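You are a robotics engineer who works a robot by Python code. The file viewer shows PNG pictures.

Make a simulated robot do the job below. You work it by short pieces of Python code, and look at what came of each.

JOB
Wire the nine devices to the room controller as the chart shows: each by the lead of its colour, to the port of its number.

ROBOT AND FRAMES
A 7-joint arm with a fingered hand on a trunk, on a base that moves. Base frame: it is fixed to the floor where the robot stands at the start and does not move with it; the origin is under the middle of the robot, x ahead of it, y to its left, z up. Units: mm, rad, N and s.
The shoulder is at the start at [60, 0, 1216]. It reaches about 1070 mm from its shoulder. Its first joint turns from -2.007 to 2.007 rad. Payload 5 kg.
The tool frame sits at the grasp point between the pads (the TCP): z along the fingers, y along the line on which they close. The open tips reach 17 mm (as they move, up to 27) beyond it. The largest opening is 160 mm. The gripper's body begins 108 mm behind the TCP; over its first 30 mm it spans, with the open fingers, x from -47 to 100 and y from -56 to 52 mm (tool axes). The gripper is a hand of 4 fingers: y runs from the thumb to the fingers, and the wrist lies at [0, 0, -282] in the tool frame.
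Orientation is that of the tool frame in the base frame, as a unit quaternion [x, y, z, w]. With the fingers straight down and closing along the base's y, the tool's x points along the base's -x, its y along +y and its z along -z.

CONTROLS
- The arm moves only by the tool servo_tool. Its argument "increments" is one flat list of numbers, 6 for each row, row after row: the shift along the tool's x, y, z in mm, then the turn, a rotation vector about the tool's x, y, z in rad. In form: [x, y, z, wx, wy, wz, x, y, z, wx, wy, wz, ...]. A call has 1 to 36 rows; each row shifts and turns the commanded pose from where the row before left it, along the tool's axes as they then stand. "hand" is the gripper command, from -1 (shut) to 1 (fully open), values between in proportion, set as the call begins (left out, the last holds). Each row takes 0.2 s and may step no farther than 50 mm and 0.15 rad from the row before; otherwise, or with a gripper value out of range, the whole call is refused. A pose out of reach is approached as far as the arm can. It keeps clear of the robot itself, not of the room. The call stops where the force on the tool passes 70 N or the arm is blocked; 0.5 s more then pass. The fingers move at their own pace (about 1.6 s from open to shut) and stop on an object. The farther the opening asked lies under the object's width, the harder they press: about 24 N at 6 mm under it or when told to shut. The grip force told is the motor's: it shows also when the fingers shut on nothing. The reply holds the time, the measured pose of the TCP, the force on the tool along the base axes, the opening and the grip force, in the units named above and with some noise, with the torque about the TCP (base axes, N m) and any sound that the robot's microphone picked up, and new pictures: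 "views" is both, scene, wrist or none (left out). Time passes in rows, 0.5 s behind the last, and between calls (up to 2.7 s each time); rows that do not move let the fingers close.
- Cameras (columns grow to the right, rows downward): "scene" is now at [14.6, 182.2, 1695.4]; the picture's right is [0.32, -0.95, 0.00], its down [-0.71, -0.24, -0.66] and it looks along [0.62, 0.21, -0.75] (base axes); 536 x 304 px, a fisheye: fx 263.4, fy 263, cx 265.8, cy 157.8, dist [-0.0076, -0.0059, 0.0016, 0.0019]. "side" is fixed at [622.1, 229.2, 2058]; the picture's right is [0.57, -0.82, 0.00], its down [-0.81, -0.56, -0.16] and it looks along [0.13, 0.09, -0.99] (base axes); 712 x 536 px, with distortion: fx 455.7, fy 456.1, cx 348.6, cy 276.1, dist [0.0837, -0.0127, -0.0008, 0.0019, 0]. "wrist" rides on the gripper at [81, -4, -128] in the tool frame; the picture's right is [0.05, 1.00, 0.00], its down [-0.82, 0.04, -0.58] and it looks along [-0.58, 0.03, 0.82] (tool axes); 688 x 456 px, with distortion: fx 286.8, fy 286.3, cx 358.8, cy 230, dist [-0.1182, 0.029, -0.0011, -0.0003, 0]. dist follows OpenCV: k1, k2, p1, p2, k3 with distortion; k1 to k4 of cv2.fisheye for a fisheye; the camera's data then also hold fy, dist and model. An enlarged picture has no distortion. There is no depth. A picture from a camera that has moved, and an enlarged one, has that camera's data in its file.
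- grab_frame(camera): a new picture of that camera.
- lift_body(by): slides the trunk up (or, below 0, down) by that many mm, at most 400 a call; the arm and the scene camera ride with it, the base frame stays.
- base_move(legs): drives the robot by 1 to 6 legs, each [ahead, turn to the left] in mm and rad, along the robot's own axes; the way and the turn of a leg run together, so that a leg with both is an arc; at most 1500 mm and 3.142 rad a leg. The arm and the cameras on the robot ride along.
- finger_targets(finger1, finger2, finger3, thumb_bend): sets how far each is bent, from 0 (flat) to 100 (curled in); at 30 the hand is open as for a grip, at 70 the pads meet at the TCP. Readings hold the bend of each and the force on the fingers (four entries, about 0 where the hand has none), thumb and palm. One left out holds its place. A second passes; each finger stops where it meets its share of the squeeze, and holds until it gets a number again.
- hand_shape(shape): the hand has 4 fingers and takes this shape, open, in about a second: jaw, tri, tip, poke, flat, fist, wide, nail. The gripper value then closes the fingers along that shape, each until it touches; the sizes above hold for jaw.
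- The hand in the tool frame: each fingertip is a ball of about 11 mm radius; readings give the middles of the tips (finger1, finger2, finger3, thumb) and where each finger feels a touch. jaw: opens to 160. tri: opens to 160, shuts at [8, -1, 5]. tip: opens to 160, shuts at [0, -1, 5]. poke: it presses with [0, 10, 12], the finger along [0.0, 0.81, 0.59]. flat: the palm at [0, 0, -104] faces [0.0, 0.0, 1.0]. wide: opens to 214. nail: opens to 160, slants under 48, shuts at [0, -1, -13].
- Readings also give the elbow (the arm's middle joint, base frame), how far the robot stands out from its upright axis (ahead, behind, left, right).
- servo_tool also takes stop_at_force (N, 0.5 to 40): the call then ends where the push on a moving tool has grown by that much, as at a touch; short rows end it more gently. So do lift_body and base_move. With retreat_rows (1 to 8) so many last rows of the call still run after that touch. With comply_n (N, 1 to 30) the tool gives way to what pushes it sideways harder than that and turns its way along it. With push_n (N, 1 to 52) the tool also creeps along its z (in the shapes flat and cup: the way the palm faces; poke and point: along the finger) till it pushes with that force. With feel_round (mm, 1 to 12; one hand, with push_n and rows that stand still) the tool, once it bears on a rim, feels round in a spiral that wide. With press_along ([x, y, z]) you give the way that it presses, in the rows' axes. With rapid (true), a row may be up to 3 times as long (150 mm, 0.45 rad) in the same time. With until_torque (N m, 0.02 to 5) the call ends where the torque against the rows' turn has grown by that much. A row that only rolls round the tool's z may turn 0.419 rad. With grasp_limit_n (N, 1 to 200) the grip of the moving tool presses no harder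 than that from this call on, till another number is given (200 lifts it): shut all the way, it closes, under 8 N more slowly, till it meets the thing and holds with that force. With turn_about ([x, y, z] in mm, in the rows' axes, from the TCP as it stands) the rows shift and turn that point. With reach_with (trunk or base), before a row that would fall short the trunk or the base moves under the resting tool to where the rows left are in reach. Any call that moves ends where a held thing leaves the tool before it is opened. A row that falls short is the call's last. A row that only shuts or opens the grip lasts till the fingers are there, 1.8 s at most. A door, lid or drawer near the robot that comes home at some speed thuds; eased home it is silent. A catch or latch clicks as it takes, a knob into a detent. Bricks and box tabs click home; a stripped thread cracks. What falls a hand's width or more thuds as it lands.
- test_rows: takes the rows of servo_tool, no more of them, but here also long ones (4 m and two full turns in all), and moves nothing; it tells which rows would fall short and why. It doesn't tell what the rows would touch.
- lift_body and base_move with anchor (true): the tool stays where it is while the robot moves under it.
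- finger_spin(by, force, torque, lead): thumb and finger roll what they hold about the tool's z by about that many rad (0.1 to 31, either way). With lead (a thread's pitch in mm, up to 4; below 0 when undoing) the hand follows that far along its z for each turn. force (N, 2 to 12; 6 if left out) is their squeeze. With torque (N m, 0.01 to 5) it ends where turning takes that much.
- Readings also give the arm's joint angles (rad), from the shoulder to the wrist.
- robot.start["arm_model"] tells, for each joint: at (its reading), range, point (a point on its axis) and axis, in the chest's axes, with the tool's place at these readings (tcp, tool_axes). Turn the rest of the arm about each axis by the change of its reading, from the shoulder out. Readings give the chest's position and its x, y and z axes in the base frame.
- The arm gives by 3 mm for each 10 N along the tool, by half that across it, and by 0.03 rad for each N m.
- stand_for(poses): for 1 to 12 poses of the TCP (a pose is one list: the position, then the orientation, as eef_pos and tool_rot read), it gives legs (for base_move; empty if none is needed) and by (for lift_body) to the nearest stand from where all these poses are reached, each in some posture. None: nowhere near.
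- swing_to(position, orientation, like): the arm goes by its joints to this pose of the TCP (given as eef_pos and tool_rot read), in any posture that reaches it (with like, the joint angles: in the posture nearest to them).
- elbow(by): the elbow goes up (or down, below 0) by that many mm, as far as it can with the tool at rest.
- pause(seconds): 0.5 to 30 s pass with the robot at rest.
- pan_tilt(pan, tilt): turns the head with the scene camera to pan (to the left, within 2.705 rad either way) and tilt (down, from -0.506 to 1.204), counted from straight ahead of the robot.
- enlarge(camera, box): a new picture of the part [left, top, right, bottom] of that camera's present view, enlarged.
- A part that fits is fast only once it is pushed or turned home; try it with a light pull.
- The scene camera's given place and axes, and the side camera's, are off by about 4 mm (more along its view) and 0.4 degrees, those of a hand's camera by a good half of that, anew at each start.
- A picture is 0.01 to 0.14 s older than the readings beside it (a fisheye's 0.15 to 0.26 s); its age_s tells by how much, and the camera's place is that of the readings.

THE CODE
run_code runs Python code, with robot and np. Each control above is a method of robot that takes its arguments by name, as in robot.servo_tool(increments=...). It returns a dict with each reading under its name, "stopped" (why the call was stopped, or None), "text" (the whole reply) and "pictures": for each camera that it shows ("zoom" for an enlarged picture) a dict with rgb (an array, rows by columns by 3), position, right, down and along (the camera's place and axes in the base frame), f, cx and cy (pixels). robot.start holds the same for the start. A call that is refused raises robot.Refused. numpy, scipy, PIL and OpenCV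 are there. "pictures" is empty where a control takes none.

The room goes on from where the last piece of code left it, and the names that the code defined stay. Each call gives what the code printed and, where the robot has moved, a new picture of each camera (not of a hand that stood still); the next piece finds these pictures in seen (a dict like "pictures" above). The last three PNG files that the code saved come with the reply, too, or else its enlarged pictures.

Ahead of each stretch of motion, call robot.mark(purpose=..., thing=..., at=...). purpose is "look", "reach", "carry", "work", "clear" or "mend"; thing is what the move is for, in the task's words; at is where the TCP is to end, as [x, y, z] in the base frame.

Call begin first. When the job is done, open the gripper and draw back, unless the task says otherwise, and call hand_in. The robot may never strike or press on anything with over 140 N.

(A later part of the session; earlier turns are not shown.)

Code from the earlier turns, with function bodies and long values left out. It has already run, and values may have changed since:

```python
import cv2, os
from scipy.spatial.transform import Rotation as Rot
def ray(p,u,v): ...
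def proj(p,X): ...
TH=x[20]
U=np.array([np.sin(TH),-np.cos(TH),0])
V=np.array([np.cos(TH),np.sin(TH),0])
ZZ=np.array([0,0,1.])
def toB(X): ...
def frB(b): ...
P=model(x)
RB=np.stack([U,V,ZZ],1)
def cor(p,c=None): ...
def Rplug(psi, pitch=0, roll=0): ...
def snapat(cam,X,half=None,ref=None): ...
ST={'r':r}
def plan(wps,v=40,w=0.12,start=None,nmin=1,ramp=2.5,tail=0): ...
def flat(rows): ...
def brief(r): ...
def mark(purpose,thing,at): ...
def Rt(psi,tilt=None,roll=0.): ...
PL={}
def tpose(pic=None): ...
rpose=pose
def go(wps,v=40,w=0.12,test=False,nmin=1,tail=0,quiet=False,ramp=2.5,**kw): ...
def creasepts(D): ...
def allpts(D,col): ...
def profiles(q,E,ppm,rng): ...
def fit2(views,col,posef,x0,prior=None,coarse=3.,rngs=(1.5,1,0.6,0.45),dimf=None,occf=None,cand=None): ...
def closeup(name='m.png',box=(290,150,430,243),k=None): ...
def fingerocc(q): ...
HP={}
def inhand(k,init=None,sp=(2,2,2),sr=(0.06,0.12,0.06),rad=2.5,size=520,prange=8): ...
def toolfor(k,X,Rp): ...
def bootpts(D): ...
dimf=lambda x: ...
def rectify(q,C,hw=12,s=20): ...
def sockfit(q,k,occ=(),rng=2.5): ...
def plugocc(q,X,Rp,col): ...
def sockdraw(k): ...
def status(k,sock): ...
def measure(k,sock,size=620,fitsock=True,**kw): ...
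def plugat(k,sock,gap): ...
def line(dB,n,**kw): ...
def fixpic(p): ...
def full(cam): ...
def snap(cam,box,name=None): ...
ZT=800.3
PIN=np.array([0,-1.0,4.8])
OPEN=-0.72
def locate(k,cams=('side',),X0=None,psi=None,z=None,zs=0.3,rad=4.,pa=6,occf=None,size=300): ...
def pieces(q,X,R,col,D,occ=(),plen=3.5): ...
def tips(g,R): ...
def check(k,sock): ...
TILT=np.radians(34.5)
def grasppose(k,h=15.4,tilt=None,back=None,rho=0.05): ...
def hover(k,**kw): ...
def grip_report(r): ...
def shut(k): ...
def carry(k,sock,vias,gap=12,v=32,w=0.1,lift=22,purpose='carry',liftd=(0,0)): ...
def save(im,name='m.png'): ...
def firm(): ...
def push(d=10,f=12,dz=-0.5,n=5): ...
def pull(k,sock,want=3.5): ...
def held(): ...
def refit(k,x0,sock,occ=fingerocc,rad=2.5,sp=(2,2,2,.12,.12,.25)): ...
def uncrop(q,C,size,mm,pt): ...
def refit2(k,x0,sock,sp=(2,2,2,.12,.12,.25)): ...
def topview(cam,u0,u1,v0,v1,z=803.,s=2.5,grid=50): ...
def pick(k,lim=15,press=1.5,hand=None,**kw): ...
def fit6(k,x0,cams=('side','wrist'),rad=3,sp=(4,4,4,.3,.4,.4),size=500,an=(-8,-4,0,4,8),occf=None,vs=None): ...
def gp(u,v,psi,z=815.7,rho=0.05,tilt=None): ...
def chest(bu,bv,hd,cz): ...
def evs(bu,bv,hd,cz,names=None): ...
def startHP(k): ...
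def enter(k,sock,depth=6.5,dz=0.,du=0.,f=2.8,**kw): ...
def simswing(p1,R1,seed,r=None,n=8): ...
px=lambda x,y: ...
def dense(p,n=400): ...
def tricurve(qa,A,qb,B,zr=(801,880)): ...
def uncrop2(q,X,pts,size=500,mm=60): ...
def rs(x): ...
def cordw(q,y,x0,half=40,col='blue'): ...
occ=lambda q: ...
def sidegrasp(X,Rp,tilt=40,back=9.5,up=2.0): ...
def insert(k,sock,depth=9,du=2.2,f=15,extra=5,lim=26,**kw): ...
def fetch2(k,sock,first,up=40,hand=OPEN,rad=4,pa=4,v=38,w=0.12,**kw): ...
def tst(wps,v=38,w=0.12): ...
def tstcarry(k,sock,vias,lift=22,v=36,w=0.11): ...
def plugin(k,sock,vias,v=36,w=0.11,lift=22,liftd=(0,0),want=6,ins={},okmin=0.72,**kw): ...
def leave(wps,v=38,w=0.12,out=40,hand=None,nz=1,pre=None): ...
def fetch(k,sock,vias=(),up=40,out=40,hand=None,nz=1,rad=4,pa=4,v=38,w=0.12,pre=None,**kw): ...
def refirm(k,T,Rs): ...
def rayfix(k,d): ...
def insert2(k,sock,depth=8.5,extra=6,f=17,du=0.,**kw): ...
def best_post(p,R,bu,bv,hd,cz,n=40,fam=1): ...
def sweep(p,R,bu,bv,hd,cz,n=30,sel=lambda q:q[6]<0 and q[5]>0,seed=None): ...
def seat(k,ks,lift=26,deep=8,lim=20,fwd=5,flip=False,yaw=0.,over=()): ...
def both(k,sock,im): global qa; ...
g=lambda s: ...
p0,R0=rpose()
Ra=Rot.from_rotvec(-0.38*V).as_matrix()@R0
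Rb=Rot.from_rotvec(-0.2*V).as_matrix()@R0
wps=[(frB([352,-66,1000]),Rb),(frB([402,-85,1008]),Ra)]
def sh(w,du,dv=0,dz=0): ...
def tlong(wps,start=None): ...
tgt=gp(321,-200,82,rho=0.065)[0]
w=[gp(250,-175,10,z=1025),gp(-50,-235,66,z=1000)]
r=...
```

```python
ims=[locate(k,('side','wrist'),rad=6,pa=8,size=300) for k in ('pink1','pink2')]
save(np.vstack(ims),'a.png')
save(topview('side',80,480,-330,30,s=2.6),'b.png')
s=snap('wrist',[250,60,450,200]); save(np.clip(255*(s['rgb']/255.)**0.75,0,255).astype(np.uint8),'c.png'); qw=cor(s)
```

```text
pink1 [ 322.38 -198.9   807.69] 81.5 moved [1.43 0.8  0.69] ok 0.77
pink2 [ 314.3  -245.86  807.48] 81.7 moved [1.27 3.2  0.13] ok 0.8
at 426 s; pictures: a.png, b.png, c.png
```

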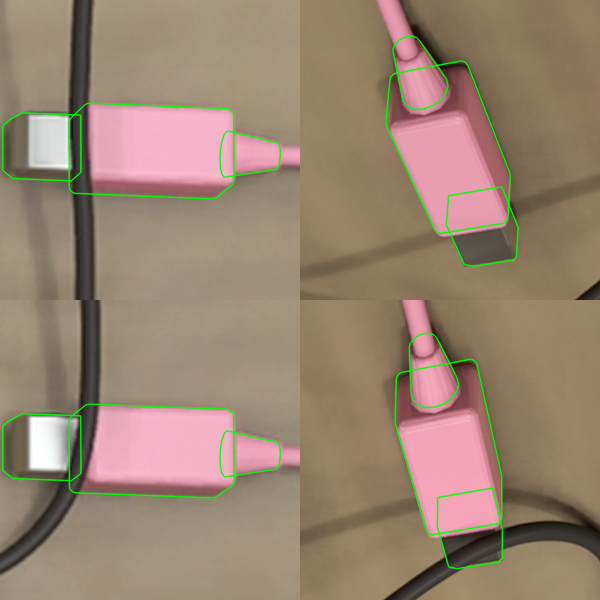

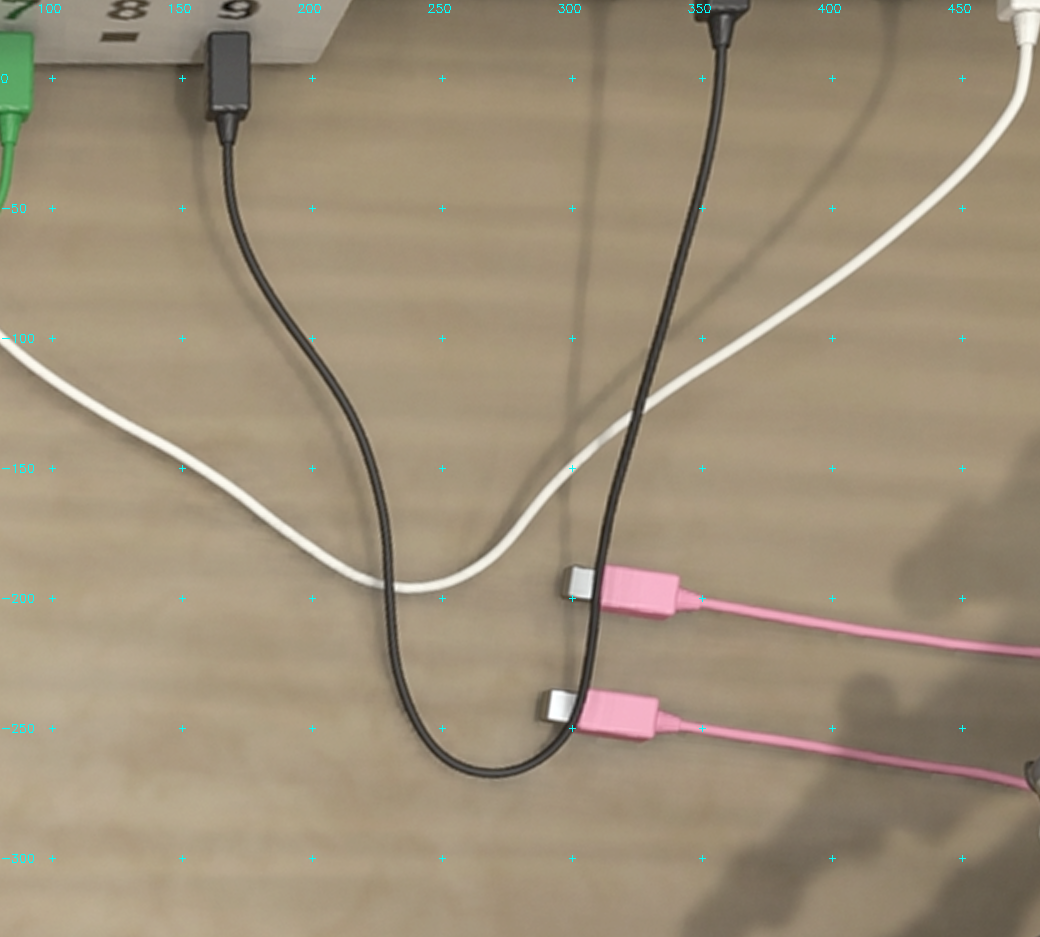

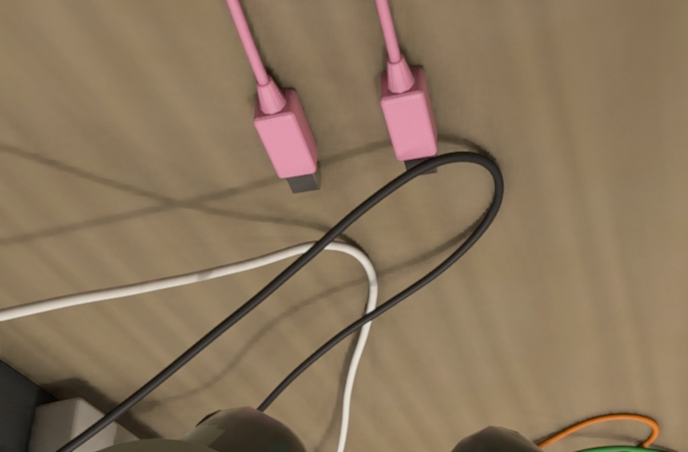

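```python
for k in ('pink1','pink2'): PL[k]=(np.r_[PL[k][0][:2],ZT+6.7],PL[k][1])
HP['pink1']=(np.array([-3.,0,17.3]),HP['white1'][1])
g,R=grasppose('pink1',rho=0.065,back=11); h,_=hover('pink1',rho=0.065,back=11); print(tips(g,R))
viasP8=[(352,-204,868,78),(285,-207,885,58),(175,-170,880,16),(122,-95,860,0)]
w=[(h+[0,0,40],R),(h,R),(g,R)]+[toolfor('pink1',frB(b[:3]),Rplug(np.radians(b[3]))) for b in viasP8]+[toolfor('pink1',plugat('pink1','P8',12),Rplug(0)),toolfor('pink1',plugat('pink1','P8',-30),Rplug(0))]
print(tlong(w))
w2=[(h+[0,0,40],R),(h,R),(g,R),gp(340,-220,70,z=900),gp(230,-160,10,z=950),gp(208,-40,0,z=953),gp(208,10,0,z=953)]
print(tlong(w2))
evs(436,-821,-0.19,917)
```

```text
{'f1': array([ 355.04, -329.22,  813.65]), 'f3': array([ 305.81, -324.11,  847.56]), 'cam': array([ 478.45, -218.17,  852.21])}
(14, 'every row is in reach\nfingertips at the last pose, as now bent (base frame): [[958.0, 461.0, 853.0], [1053.0, 411.0, 853.0], [996.0, 495.0, 884.0], [1084.0, 376.0, 855.0]]')
(14, 'every row is in reach\nfingertips at the last pose, as now bent (base frame): [[1019.0, 399.0, 952.0], [1116.0, 349.0, 952.0], [1057.0, 432.0, 986.0], [1146.0, 315.0, 953.0]]')
pink1    [ 0.8   1.    1.42  1.76 -0.81  1.13 -2.91] 0.0
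pink2    [ 0.91  0.96  1.48  1.92 -0.79  1.05 -2.84] 0.0
P8       [-0.38  0.75  0.55  1.24 -1.15  0.97 -0.86] 0.0
D7       [-0.19  0.59  0.61  1.27 -1.    1.05 -1.12] 0.0
D6       [-0.43  0.72  0.56  1.03 -1.12  1.21 -1.08] 0.0
D5       [-0.71  0.97  0.49  0.54 -1.23  1.46 -1.21] 0.0
green2   [-0.42  0.89  1.07  1.46 -1.03  0.77 -1.71] 0.0
or       [-0.07  0.68  1.03  1.75 -0.95  0.58 -1.47] 0.0
at 426 s; pictures: scene, wrist, side
```

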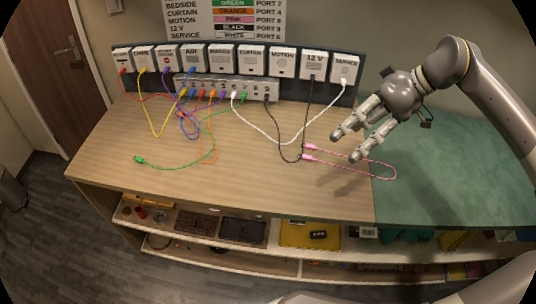

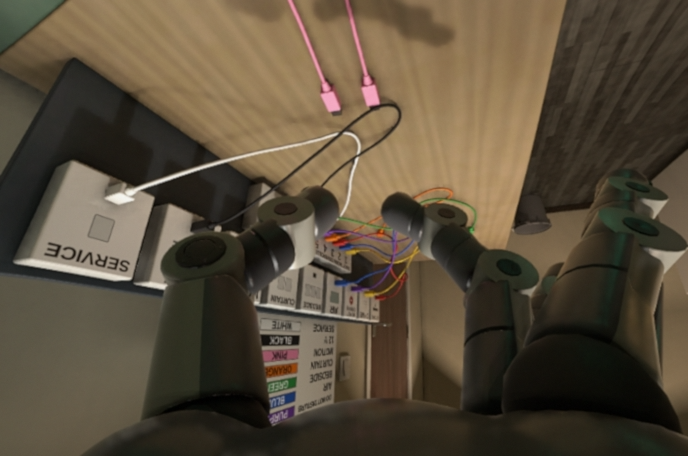

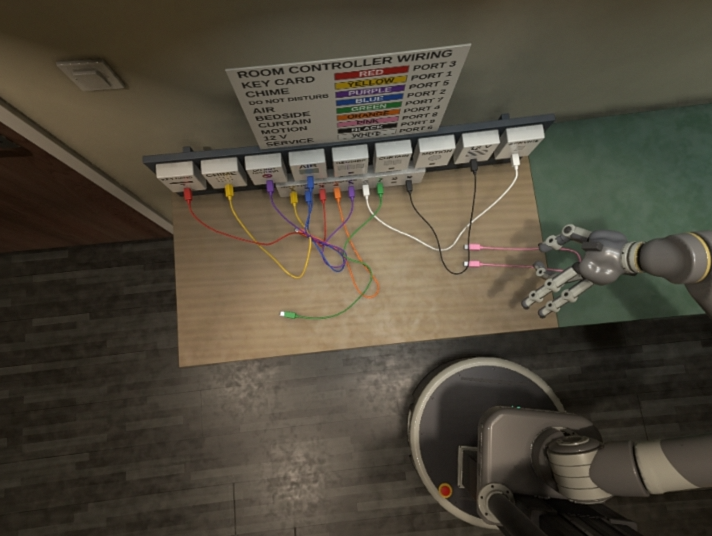

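```python
print(fetch2('pink1','P8',[],up=60,hand=OPEN,rho=0.065,back=11,v=34,w=0.1))
```

```text
t=427.9 tcpB=[ 345.53 -203.73  842.6 ] F_B=[0.26 0.3  0.3 ] w=22.5 gf=0.0 ff=[0.0, 0.0, 0.0, 0.0, 0.0, 0.0] q=[ 0.85  1.12  1.58  1.74 -1.03  1.27 -2.83] stop=None
   > joints allow a turn about the tool's z of: [6.283, -0.175]
   err [-2.82 -0.31 -1.32] [ 2.59 -0.79  1.51] rows 9 eef-cam [0.18 0.03 0.13]
pink1 [ 318.92 -199.65  806.44] 81.6 moved [-3.46 -0.75 -0.56] ok 0.75
True
at 428 s; pictures: scene, wrist, side, m.png
```

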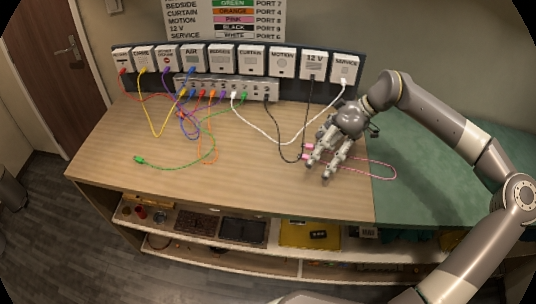

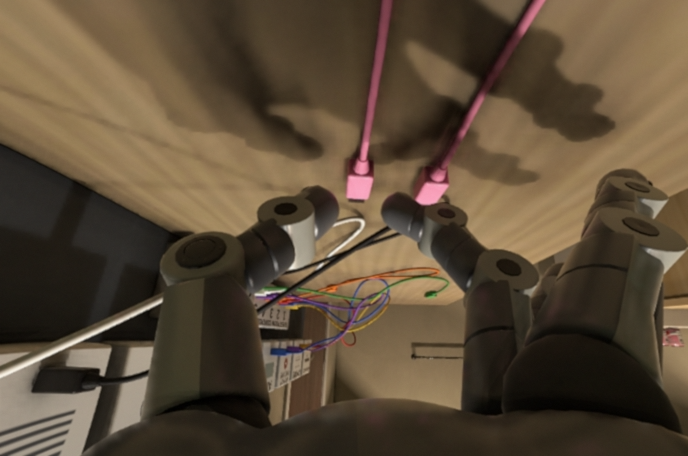

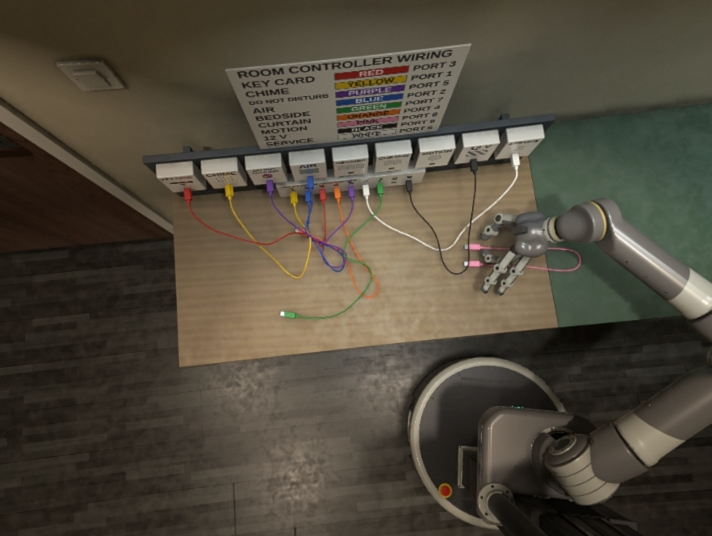

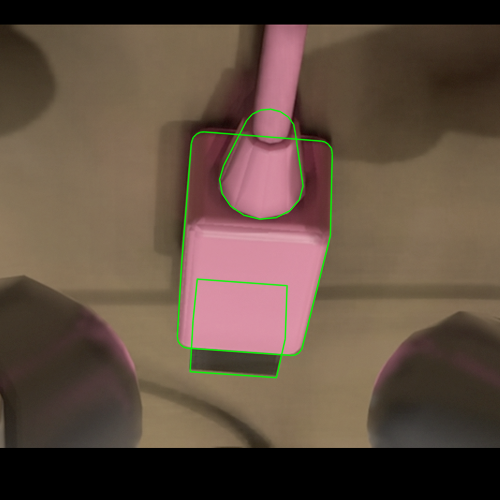

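```python
im=pick('pink1',lim=15,press=2.5,hand=OPEN,rho=0.065,back=11); save(im,'b.png')
if im is not None and held() and ST['ok']>0.6:
    print(plugin('pink1','P8',viasP8,v=42,w=0.13,lift=14,liftd=(18,-3),okmin=0.62,ins=dict(extra=6,f=17)))
```

```text
t=429.5 tcpB=[ 336.64 -203.29  818.8 ] F_B=[-0.42  0.89  2.9 ] w=22.5 gf=0.1 ff=[0.1, 0.0, 0.1, 0.0, 3.1, 0.0] q=[ 0.82  1.15  1.55  1.76 -1.06  1.24 -2.79] stop=None
   > touch: [-, -, -, [8.6, -26.6, 19.7]]
   > joints allow a turn about the tool's z of: [6.283, -0.175]
   err [ 2.51 -0.08  1.79] [-3.75 -2.71 -1.8 ] rows 8 eef-cam [ 0.11 -0.38 -0.14]
t=430.5 tcpB=[ 336.85 -203.21  818.3 ] F_B=[0.24 0.58 1.2 ] w=131.9 gf=6.7 ff=[0.2, 6.1, 0.1, 0.0, 8.1, 0.0] q=[ 0.82  1.15  1.55  1.76 -1.06  1.24 -2.79] stop=None
   > mean force: [0.08, 0.31, 2.38]
   > touch: [-, [1.1, 7.8, 5.0], -, [2.9, -10.8, 8.0]]
[[30.2, 124.0, -14.5], [0.2, 16.8, 4.0], [-29.5, 123.4, -14.2], [0.3, -17.9, 3.0]] [2.0, 68.0, 2.0, 66.0]
   contact below ball centres [1.3, 5.7]
pink1 in hand [-6.68 -0.71 19.47] d [ 0.06  0.79 -0.34] [-0.36 -0.1  -0.28] ok 0.67 sd [0.75 0.1  0.32] [0.62 0.22 0.26] | B [ 320.43 -200.18  806.1 ] yaw,pitch,roll [81.35  0.1  -0.36]
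t=434.2 tcpB=[118.19 -57.84 856.5 ] F_B=[ 0.27  0.16 -0.2 ] w=131.9 gf=5.0 ff=[0.0, 5.3, 0.0, 0.0, 5.5, 0.0] q=[-0.2   0.78  0.87  1.35 -1.45  1.1  -0.74] stop=None
   > touch: [-, [1.0, 7.7, 6.0], -, [0.6, -7.9, 5.6]]
   > joints allow a turn about the tool's z of: [3.84, -2.269]
   err [-1.62 -0.49 -0.12] [-1.92  4.29 -1.35] rows 17 eef-cam [-0.13  0.13  0.03]
[[30.2, 124.0, -14.5], [0.2, 16.8, 4.0], [-29.5, 123.4, -14.2], [0.3, -17.9, 3.0]]
   contact below ball centres [2.1, 2.3]
pink1 in hand [-4.79 -0.92 17.45] d [-2.69 -0.32  0.61] [-0.17  0.2   0.88] ok 0.86 sd [0.49 0.07 0.23] [0.45 0.19 0.26] | B [118.71 -44.19 844.68] yaw,pitch,roll [ 0.8  -0.3   0.08]
   socket offset [-0.9 -0.1] 0.77 0.62
   nose tip vs socket (u,v,z) [ -0.8  -15.19  -0.6 ]
t=438.5 tcpB=[119.   -36.17 857.5 ] F_B=[-0.61 -2.38  0.7 ] w=131.8 gf=5.0 ff=[0.0, 5.3, 0.1, 0.0, 5.7, 0.0] q=[-0.22  0.82  0.85  1.27 -1.45  1.12 -0.8 ] stop=stopped in row 9: the force on the tool changed by as much as was asked; the commanded pose now lies on the row's line, as far along as the tool got
   > touch: [-, [2.0, 7.5, 5.5], -, [2.0, -8.2, 6.4]]
   > joints allow a turn about the tool's z of: [3.84, -2.094]
   > stopped in row 9: the force on the tool changed by as much as was asked; the commanded pose now lies on the row's line, as far along as the tool got
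   err [ 0.56 -2.22  0.83] [-0.89  2.77  8.37] rows 9 eef-cam [-0.08 -0.12 -0.16]
pink1 in hand [-4.33 -1.18 18.19] d [ 0.04 -0.25 -0.87] [-0.82  0.35 -0.04] ok 0.76 sd [0.56 0.08 0.27] [0.42 0.24 0.23] | B [119.76 -22.19 845.07] yaw,pitch,roll [ 0.44 -0.4  -0.66]
   nose tip vs socket (u,v,z) [ 0.44  6.81 -0.26]
   contact below ball centres [2.3, 3.7]
   nose tip vs socket (u,v,z) [ 0.44  6.81 -0.26]
t=440.0 tcpB=[119.99 -36.1  857.9 ] F_B=[ 2.78 -2.29 -0.6 ] w=130.8 gf=11.6 ff=[0.1, 10.4, 0.0, 0.0, 12.4, 0.0] q=[-0.22  0.82  0.85  1.27 -1.45  1.12 -0.8 ] stop=None
   > mean force: [-0.6, -3.16, 0.4]
   > touch: [-, [2.1, 10.6, 7.2], -, [0.7, -6.3, 7.4]]
   contact below ball centres [2.8, 2.6]
t=441.5 tcpB=[119.79 -24.13 862.  ] F_B=[-1.77 -3.1   7.1 ] w=122.8 gf=9.5 ff=[0.0, 8.1, 0.0, 0.0, 10.8, 0.1] q=[-0.23  0.84  0.85  1.22 -1.44  1.12 -0.83] stop=None
   > touch: [-, [4.1, 8.0, 9.6], -, [3.4, -4.0, 9.1]]
   > joints allow a turn about the tool's z of: [3.84, -2.094]
   contact below ball centres [7.5, 9.7]
[[30.2, 125.6, -16.4], [0.1, 13.0, 3.3], [-29.5, 124.8, -15.3], [0.0, -7.1, -0.3]]
pink1 in hand [-5.03 -1.   17.39] d [0.12 0.16 1.06] [ 3.02  3.08 -1.56] ok 0.39 sd [0.97 0.47 0.98] [1.51 4.61 2.15] | B [120.35 -10.42 850.42] yaw,pitch,roll [-0.99 -3.43  2.42]
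   nose tip vs socket (u,v,z) [ 1.75 18.52  3.56]
False
at 442 s; pictures: scene, wrist, side, b.png, a.png, m.png
```

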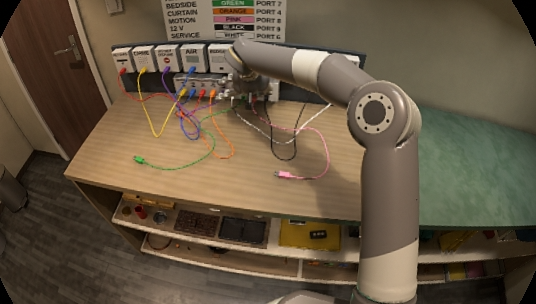

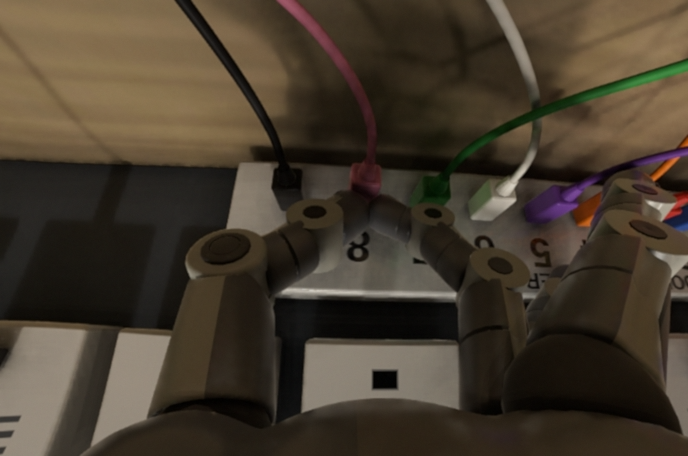

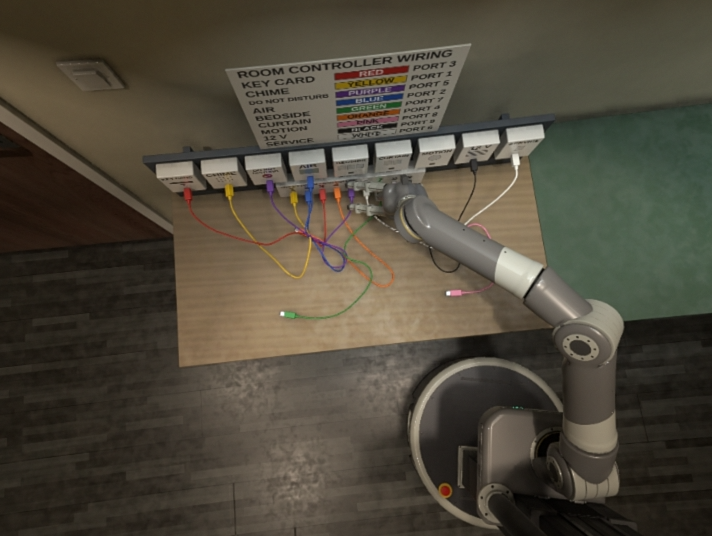

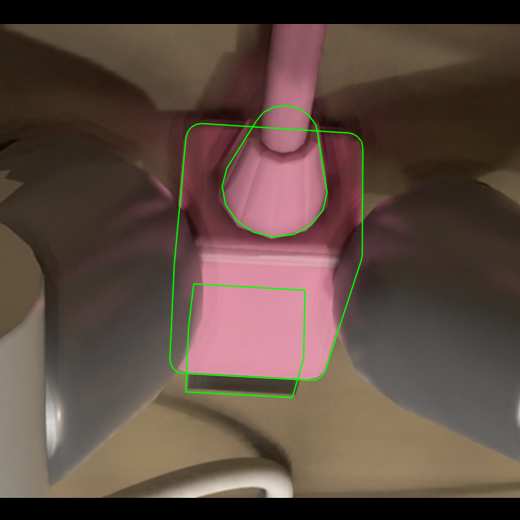

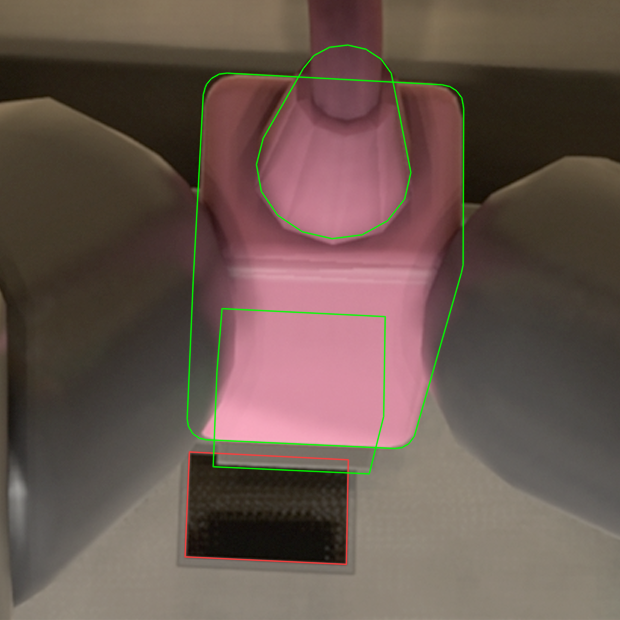

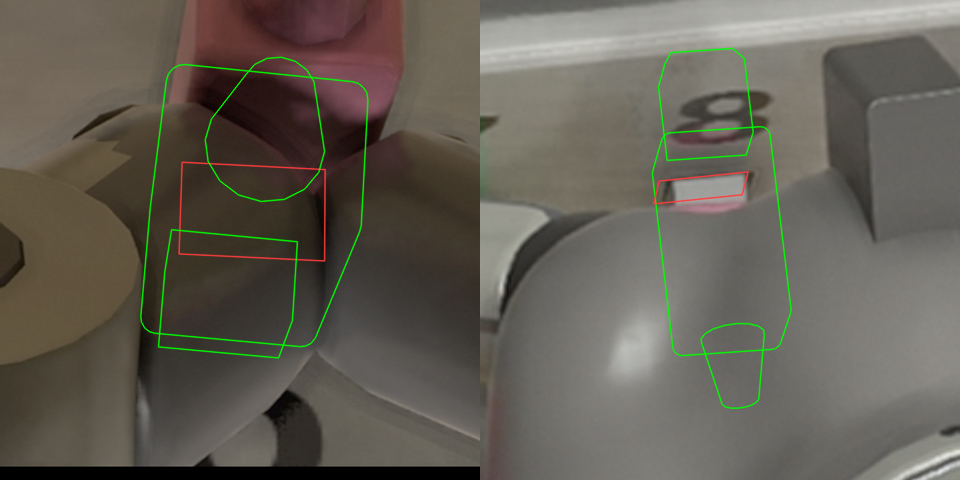

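```python
s=snap('wrist',[270,140,460,266]); qw=cor(s); save(np.clip(255*(s['rgb']/255.)**0.6,0,255).astype(np.uint8),'a.png')
s2=snapat('side',P['P8'],40); qs=cor(s2); save(np.clip(255*(s2['rgb']/255.)**0.7,0,255).astype(np.uint8),'b.png')
x0=np.array([119.8,-23.5,843.5,0,0.08,0])
xx,im=fit6('pink1',x0,vs=[qw],rad=3,occf=fingerocc); save(im,'c.png')
p,R=tpose(); ft=np.array(ST['r']['fingertips']); print([toB(p+R@t) for t in ft])
```

```text
pink1 [118.9 -19.4 843.8] [-2.6  4.6  1.9] ok 0.84 lowest [35.5 40.7]
[array([ -4.47, -62.89, 859.15]), array([106.83, -23.08, 859.23]), array([ -5.2 , -13.  , 891.95]), array([127.  , -24.34, 862.14])]
at 442 s; pictures: a.png, b.png, c.png
```

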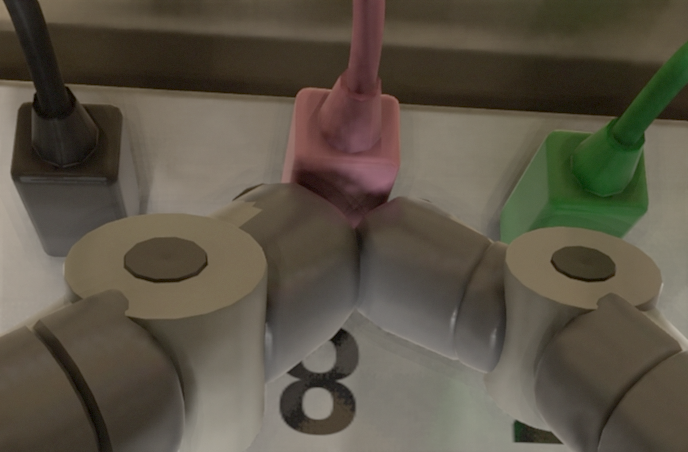

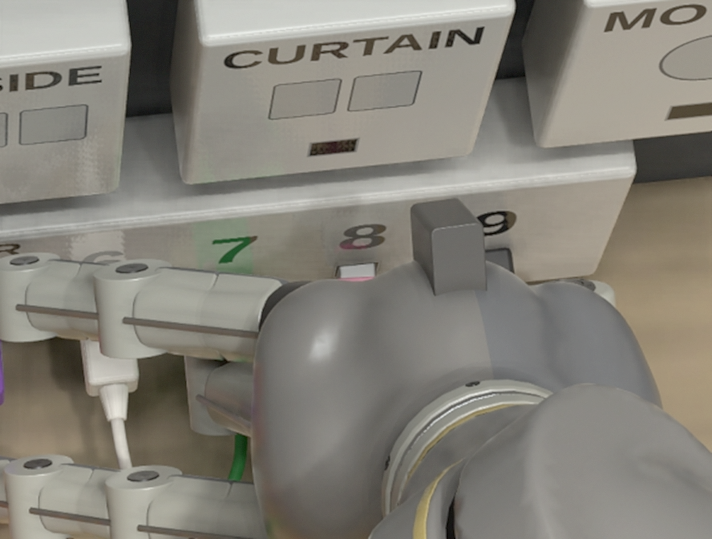

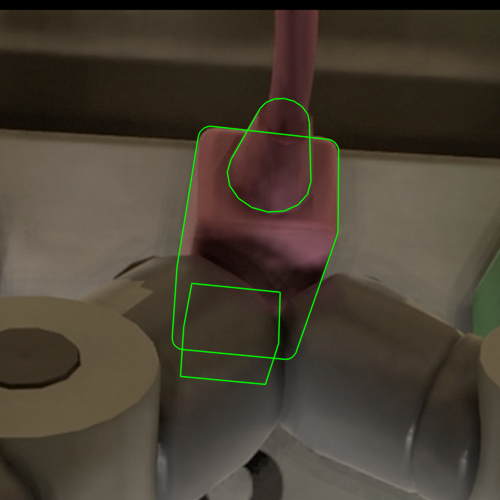

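```python
p,R=tpose(); c=frB([119.0,-40.5,845.3]); g=c-R@np.array([0,-1.3,3.8]); print(toB(g))
mark('mend','pink lead in port 8, new grip at its rear',g)
w=[(p+[0,0,5],R),(p+RB@[0,-13,3],R),(g+RB@[0,-2,7],R),(g,R)]
r=go(w,v=6,w=0.03,ramp=1.0,hand=-0.8,grasp_limit_n=20,tail=1,test=True)
s=snap('wrist',[270,140,460,266]); qw=cor(s); save(np.clip(255*(s['rgb']/255.)**0.6,0,255).astype(np.uint8),'a.png')
xx,im=fit6('pink1',np.array([119.5,-20,843.8,0,0.06,0]),vs=[qw],rad=3,occf=fingerocc); save(im,'c.png')
p,R=tpose(); ft=np.array(ST['r']['fingertips']); print([toB(p+R@t) for t in ft])
```

```text
[117.79 -42.69 848.44]
t=443.5 tcpB=[118.98 -42.9  845.5 ] F_B=[ 0.18 -2.54  2.5 ] w=13.2 gf=0.1 ff=[0.0, 0.1, 0.0, 0.0, 2.7, 0.0] q=[-0.22  0.82  0.84  1.31 -1.45  1.08 -0.75] stop=None
   > touch: [-, -, -, [1.1, -8.1, 10.3]]
   > joints allow a turn about the tool's z of: [3.84, -2.269]
   err [ 1.11 -0.3  -3.39] [-1.3  -2.41 -3.17] rows 8 eef-cam [0.08 0.09 0.44]
pink1 [121.4 -20.8 841.1] [-7.   5.5 -2. ] ok 0.84 lowest [32.6 38.2]
[array([ -7.24, -81.16, 842.08]), array([106.58, -41.73, 842.73]), array([ -6.2 , -31.1 , 874.72]), array([129.01, -42.07, 844.72])]
at 444 s; pictures: scene, wrist, side, a.png, c.png
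```

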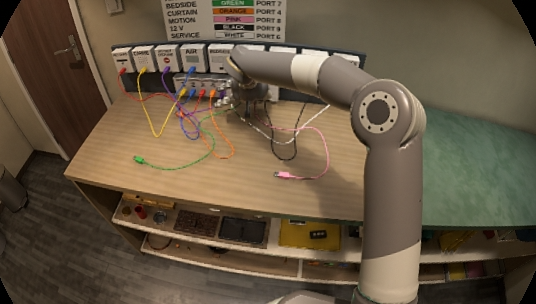

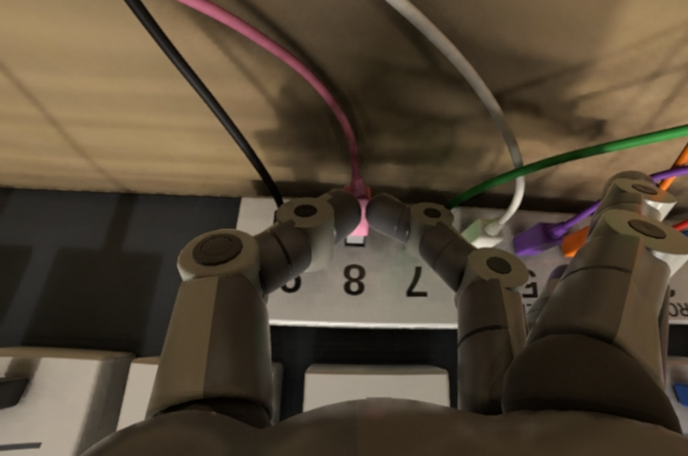

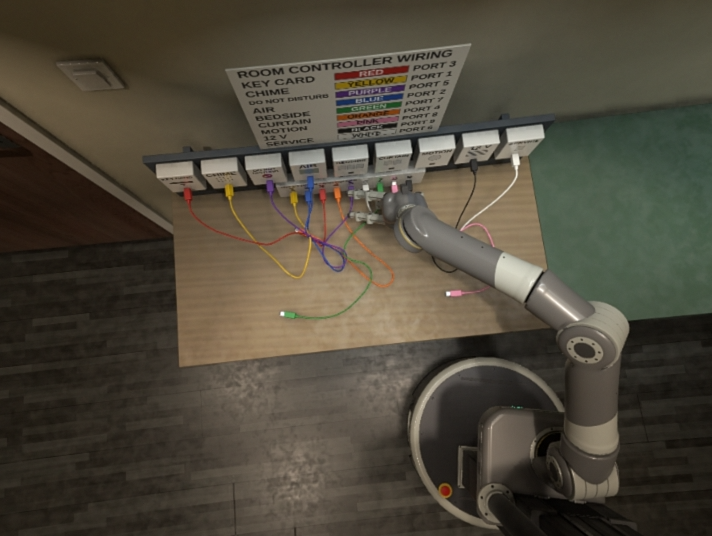

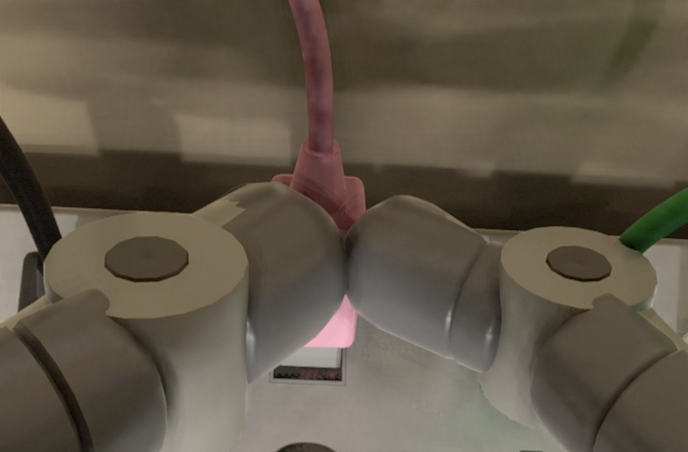

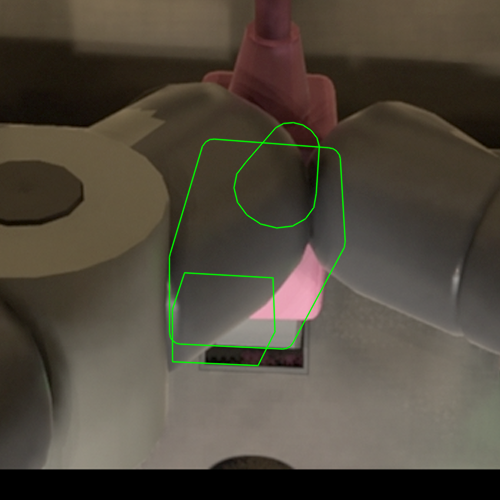

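```python
print(ST['r']['text'])
s2=snapat('side',P['P8'],40); qs=cor(s2); save(np.clip(255*(s2['rgb']/255.)**0.7,0,255).astype(np.uint8),'b.png')
xx,im=fit6('pink1',np.array([119.8,-21,838.5,0,0.27,0]),vs=[qw,qs],rad=3,occf=lambda q:fingerocc(q) if q['cam']=='wrist' else []); save(im,'c.png')
```

```text
time: 443.5
eef_pos: [1041.3, 372.0, 845.5]
tool_rot: [-0.348, 0.89, 0.109, 0.274]
contact_force: [-1.8, -1.8, 2.5]
moment: [0.03, 0.04, -0.01]
gripper_width: 13.2
grip_force: 0.1
shape: tip
bend: [0.0, 70.0, 0.0, 72.0]
finger forces: [0.0, 0.1, 0.0, 0.0, 2.7, 0.0]
fingertips: [[30.2, 127.3, -16.5], [0.0, 12.3, 2.8], [-29.5, 124.8, -15.3], [-0.3, -10.1, 0.5]]
touch: [-, -, -, [1.1, -8.1, 10.3]]
joint angles: [-0.222, 0.817, 0.838, 1.311, -1.45, 1.082, -0.749]
elbow: [912.6, -124.4, 1161.4]
joints allow a turn about the tool's z of: [3.84, -2.269]
trunk travel left (down, up): [-526.0, 464.0]
robot x, y, heading: [660.3, -381.7, 0.527]
stands out: [728.0, 302.0, 601.0, 345.0]
chest position: [662.0, -377.8, 917.6]
chest axes: [[0.865, 0.5017, 0.0001], [-0.5017, 0.865, -0.0001], [-0.0001, 0.0, 1.0]]
head pan, tilt: [0.33, 0.853]
pink1 [120.6 -25.8 836.7] [ 2.2 19.6 -0. ] ok 0.37 lowest [25.5 37.8]
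at 448 s; pictures: b.png, c.png
```

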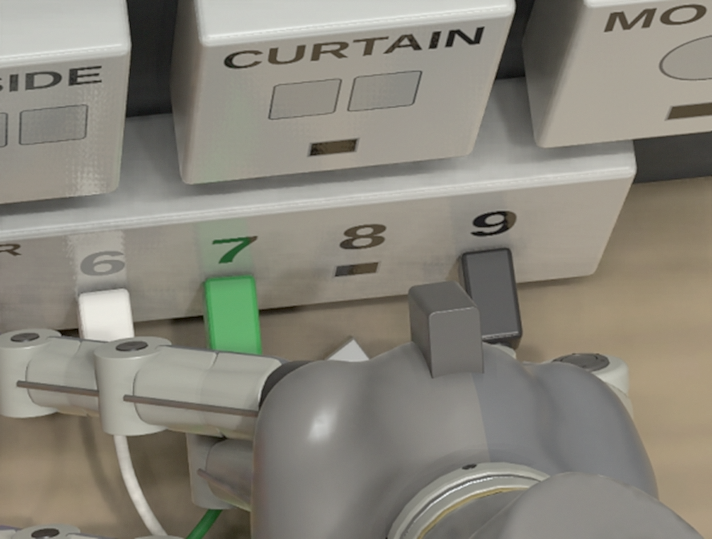

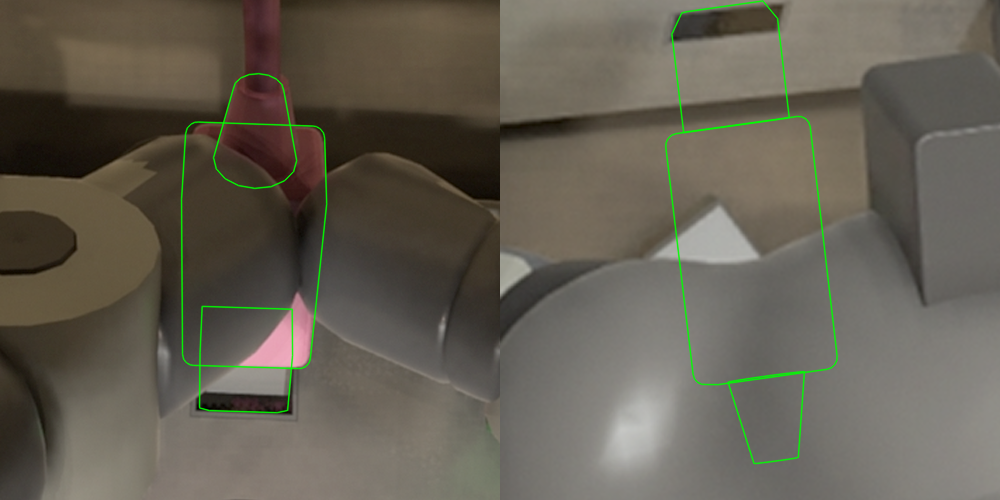

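```python
save(full('wrist')['rgb'],'a.png')
s=snap('wrist',[250,60,450,200]); qw=cor(s); save(np.clip(255*(s['rgb']/255.)**0.55,0,255).astype(np.uint8),'b.png')
save(topview('side',0,500,-400,30,s=2.2),'c.png')
```

```text
at 448 s; pictures: a.png, b.png, c.png
```

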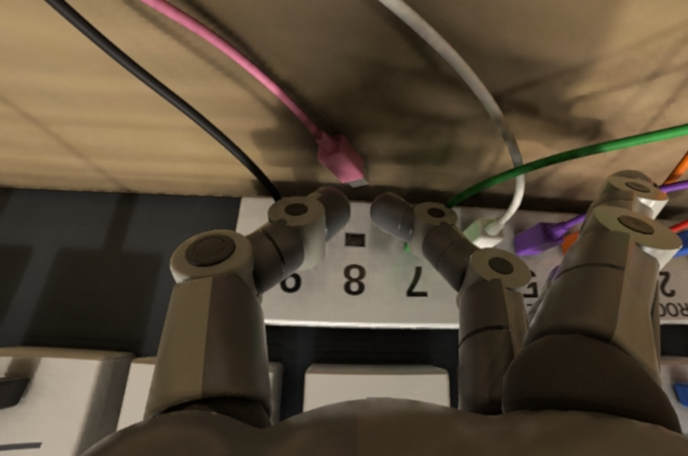

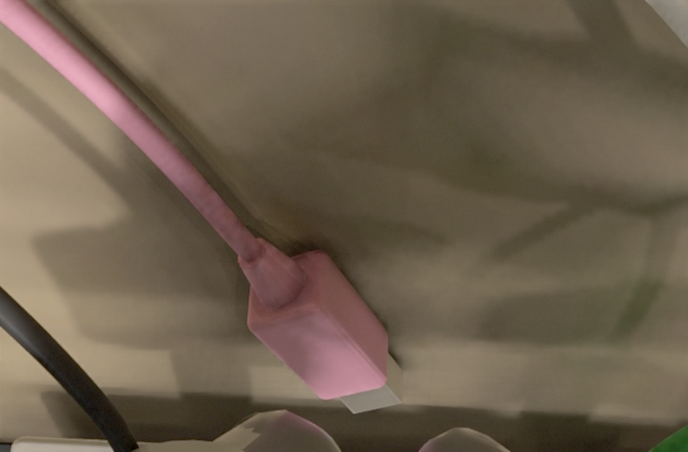

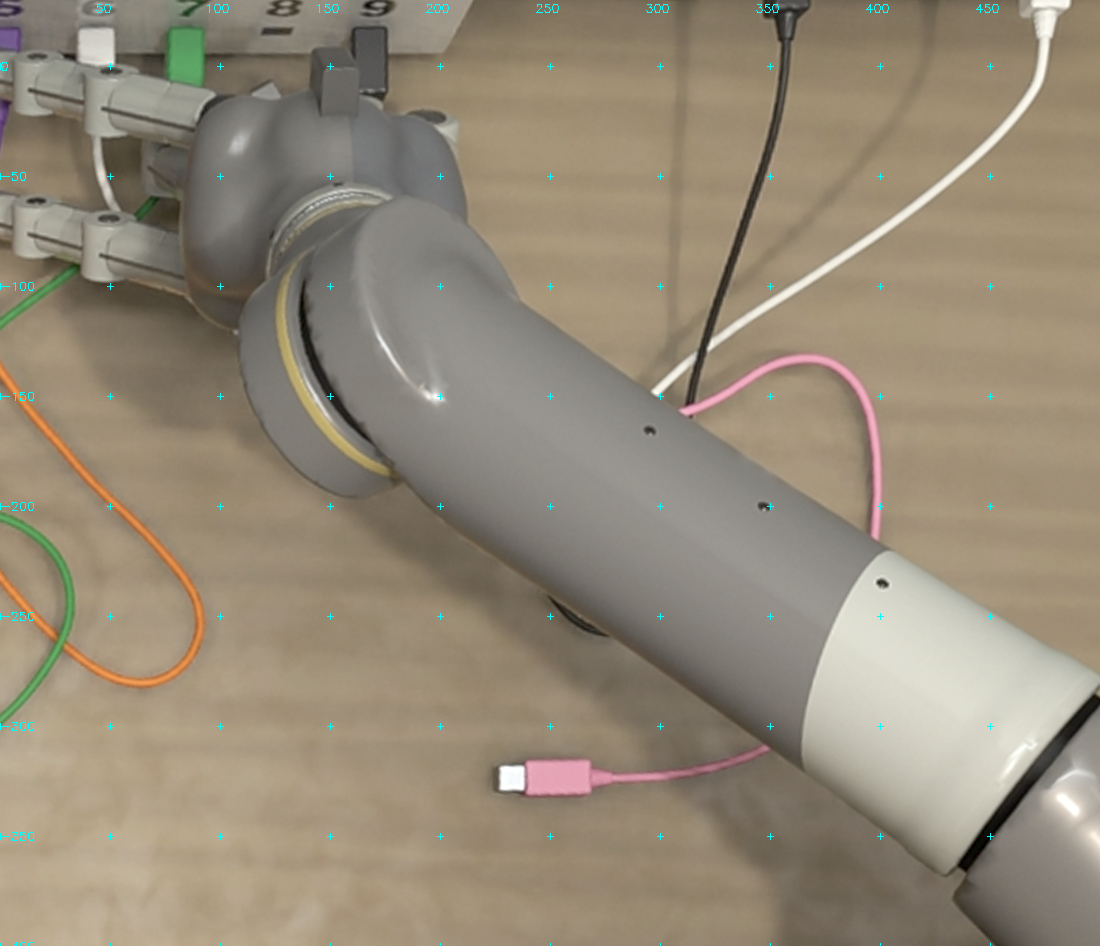

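```python
xx,im=fit6('pink1',np.array([133,-38,807,0.6,0,0]),vs=[qw],rad=6,sp=(8,8,0.3,.3,.02,.02),occf=fingerocc,an=(-12,12)); save(im,'a.png')
f=full('wrist'); r=robot.grab_frame(camera='wrist'); print({k:r[k] for k in r if k in('fingertips','gripper_width','bend','finger forces')})
p,R=tpose(); q=cor(f)
def tp(u,v,x):
    c,d=ray(q,u,v); c=R.T@(c-p); d=R.T@d; return c+d*(x-c[0])/d[0]
for n,(u,v) in dict(thd=(296,208),thm=(208,250),f2d=(436,213),f2m=(502,266)).items(): print(n,tp(u,v,12),tp(u,v,15))
print(tp(270,208,12),tp(322,208,12),tp(172,255,13),tp(247,248,13))
print(PIN,TILT)
```

```text
pink1 [130.4 -35.6 806.9] [29.3 -0.2  0.3] ok 0.72 lowest [-0.1  2.6]
{}
thd [ 12.   -30.65 -15.08] [ 15.   -29.57 -19.94]
thm [ 12.   -58.35 -47.03] [ 15.   -56.07 -50.5 ]
f2d [ 12.    34.24 -14.53] [ 15.    32.5  -19.41]
f2m [ 12.    51.83 -50.34] [ 15.    49.32 -53.67]
[ 12.   -42.45 -15.9 ] [ 12.   -18.82 -14.23] [ 13.   -69.73 -51.91] [ 13.   -43.5  -46.06]
[ 0.  -1.   4.8] 0.6021385919380436
at 448 s; pictures: a.png
```

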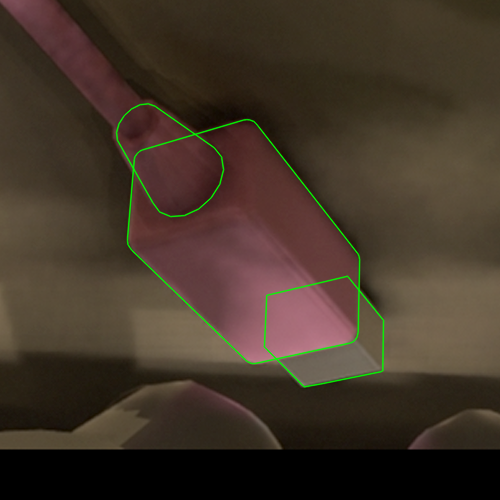

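```python
PL['pink1']=(frB([130.4,-35.6,807]),np.radians(29.3))
Rd=Rot.from_rotvec(-0.05*V*-1).as_matrix()@Rt(0,np.radians(27),0.)
print(RB.T@Rd)
p,R=tpose()
C=frB([132.6,-39.5,813.65+10.5])
tip=np.array([0,69,14.]); g=C-Rd@tip; pre=g-Rd[:,2]*42
print(toB(g),toB(pre),tips(g,Rd))
mark('mend','pink lead, slide the fallen plug out from under the ports',g)
r=go([(p+RB@[2,-10,26],R),(pre+RB@[-20,0,8],Rd),(pre,Rd)],v=20,w=0.06,test=True,tail=0)
r=robot.finger_targets(finger1=0,finger2=42,finger3=0,thumb_bend=84); ST['r']=r; brief(r)
p,R=tpose(); ft=np.array(r['fingertips']); print(ft,[toB(p+R@t) for t in ft])
```

```text
[[-0.02 -1.   -0.04]
 [-0.89  0.    0.45]
 [-0.45  0.05 -0.89]]
[202.14 -45.86 833.16] [204.01 -64.92 870.54] {'f1': array([ 77.78, -79.4 , 839.13]), 'f3': array([ 79.14, -25.94, 866.33]), 'cam': array([ 204.68, -183.99,  883.93])}
t=449.6 tcpB=[203.75 -65.03 870.  ] F_B=[0.34 0.24 0.4 ] w=15.3 gf=0.0 ff=[0.0, 0.0, 0.0, 0.0, 0.0, 0.0] q=[ 0.02  0.73  0.95  1.4  -1.26  1.13 -0.94] stop=None
   > joints allow a turn about the tool's z of: [5.411, -2.094]
   err [-0.21 -0.09 -0.84] [-0.42  0.62  0.31] rows 8 eef-cam [-0.04 -0.01  0.31]
t=450.8 tcpB=[203.95 -64.8  870.1 ] F_B=[0.55 0.18 0.6 ] w=102.3 gf=0.1 ff=[0.0, 0.0, 0.0, 0.0, 0.0, 0.0] q=[ 0.02  0.73  0.95  1.4  -1.26  1.13 -0.94] stop=None
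   > mean force: [0.18, 0.13, 0.13]
[[ 30.2 126.1 -15.7]
 [  0.7  50.   10. ]
 [-30.6 126.2 -16.2]
 [ -0.6  12.7 -11.9]] [array([ 78.03, -98.61, 876.32]), array([153.63, -60.79, 863.03]), array([ 79.4 , -44.64, 904.29]), array([191.86, -69.62, 881.27])]
at 451 s; pictures: scene, wrist, side
```

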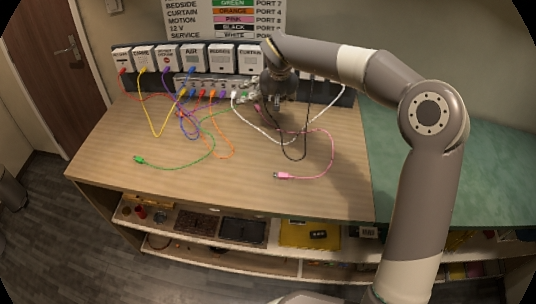

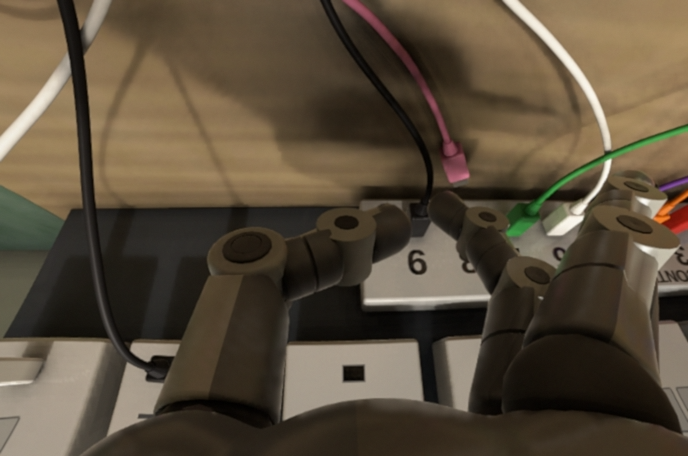

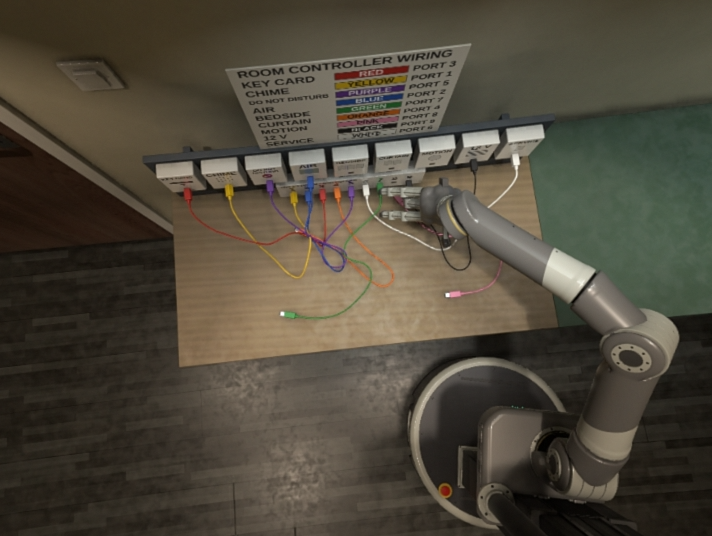

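```python
print(r['bend'])
f=full('wrist'); p,R=tpose(f); q=cor(f); save(f['rgb'],'b.png')
s=snap('wrist',[380,120,580,252]); qw=cor(s); im=np.clip(255*(s['rgb']/255.)**0.6,0,255).astype(np.uint8)
for t in (ft[1],[0,69,14.]):
    u,v=proj(qw,p+R@np.array(t)); d=np.dot(p+R@np.array(t)-qw['position'],qw['along']); cv2.circle(im,(int(u),int(v)),int(11*qw['f']/d),(0,255,0),1)
save(im,'a.png')
xx,im=fit6('pink1',np.array([130.4,-35.6,807,0.51,0,0]),vs=[qw],rad=4,sp=(8,8,0.3,.3,.02,.02),an=(-6,6)); save(im,'c.png')
```

```text
[0.0, 50.0, 0.0, 84.0]
pink1 [130.5 -34.7 807.4] [29.4 -0.  -0.6] ok 0.9 lowest [0.4 3.2]
at 451 s; pictures: b.png, a.png, c.png
```

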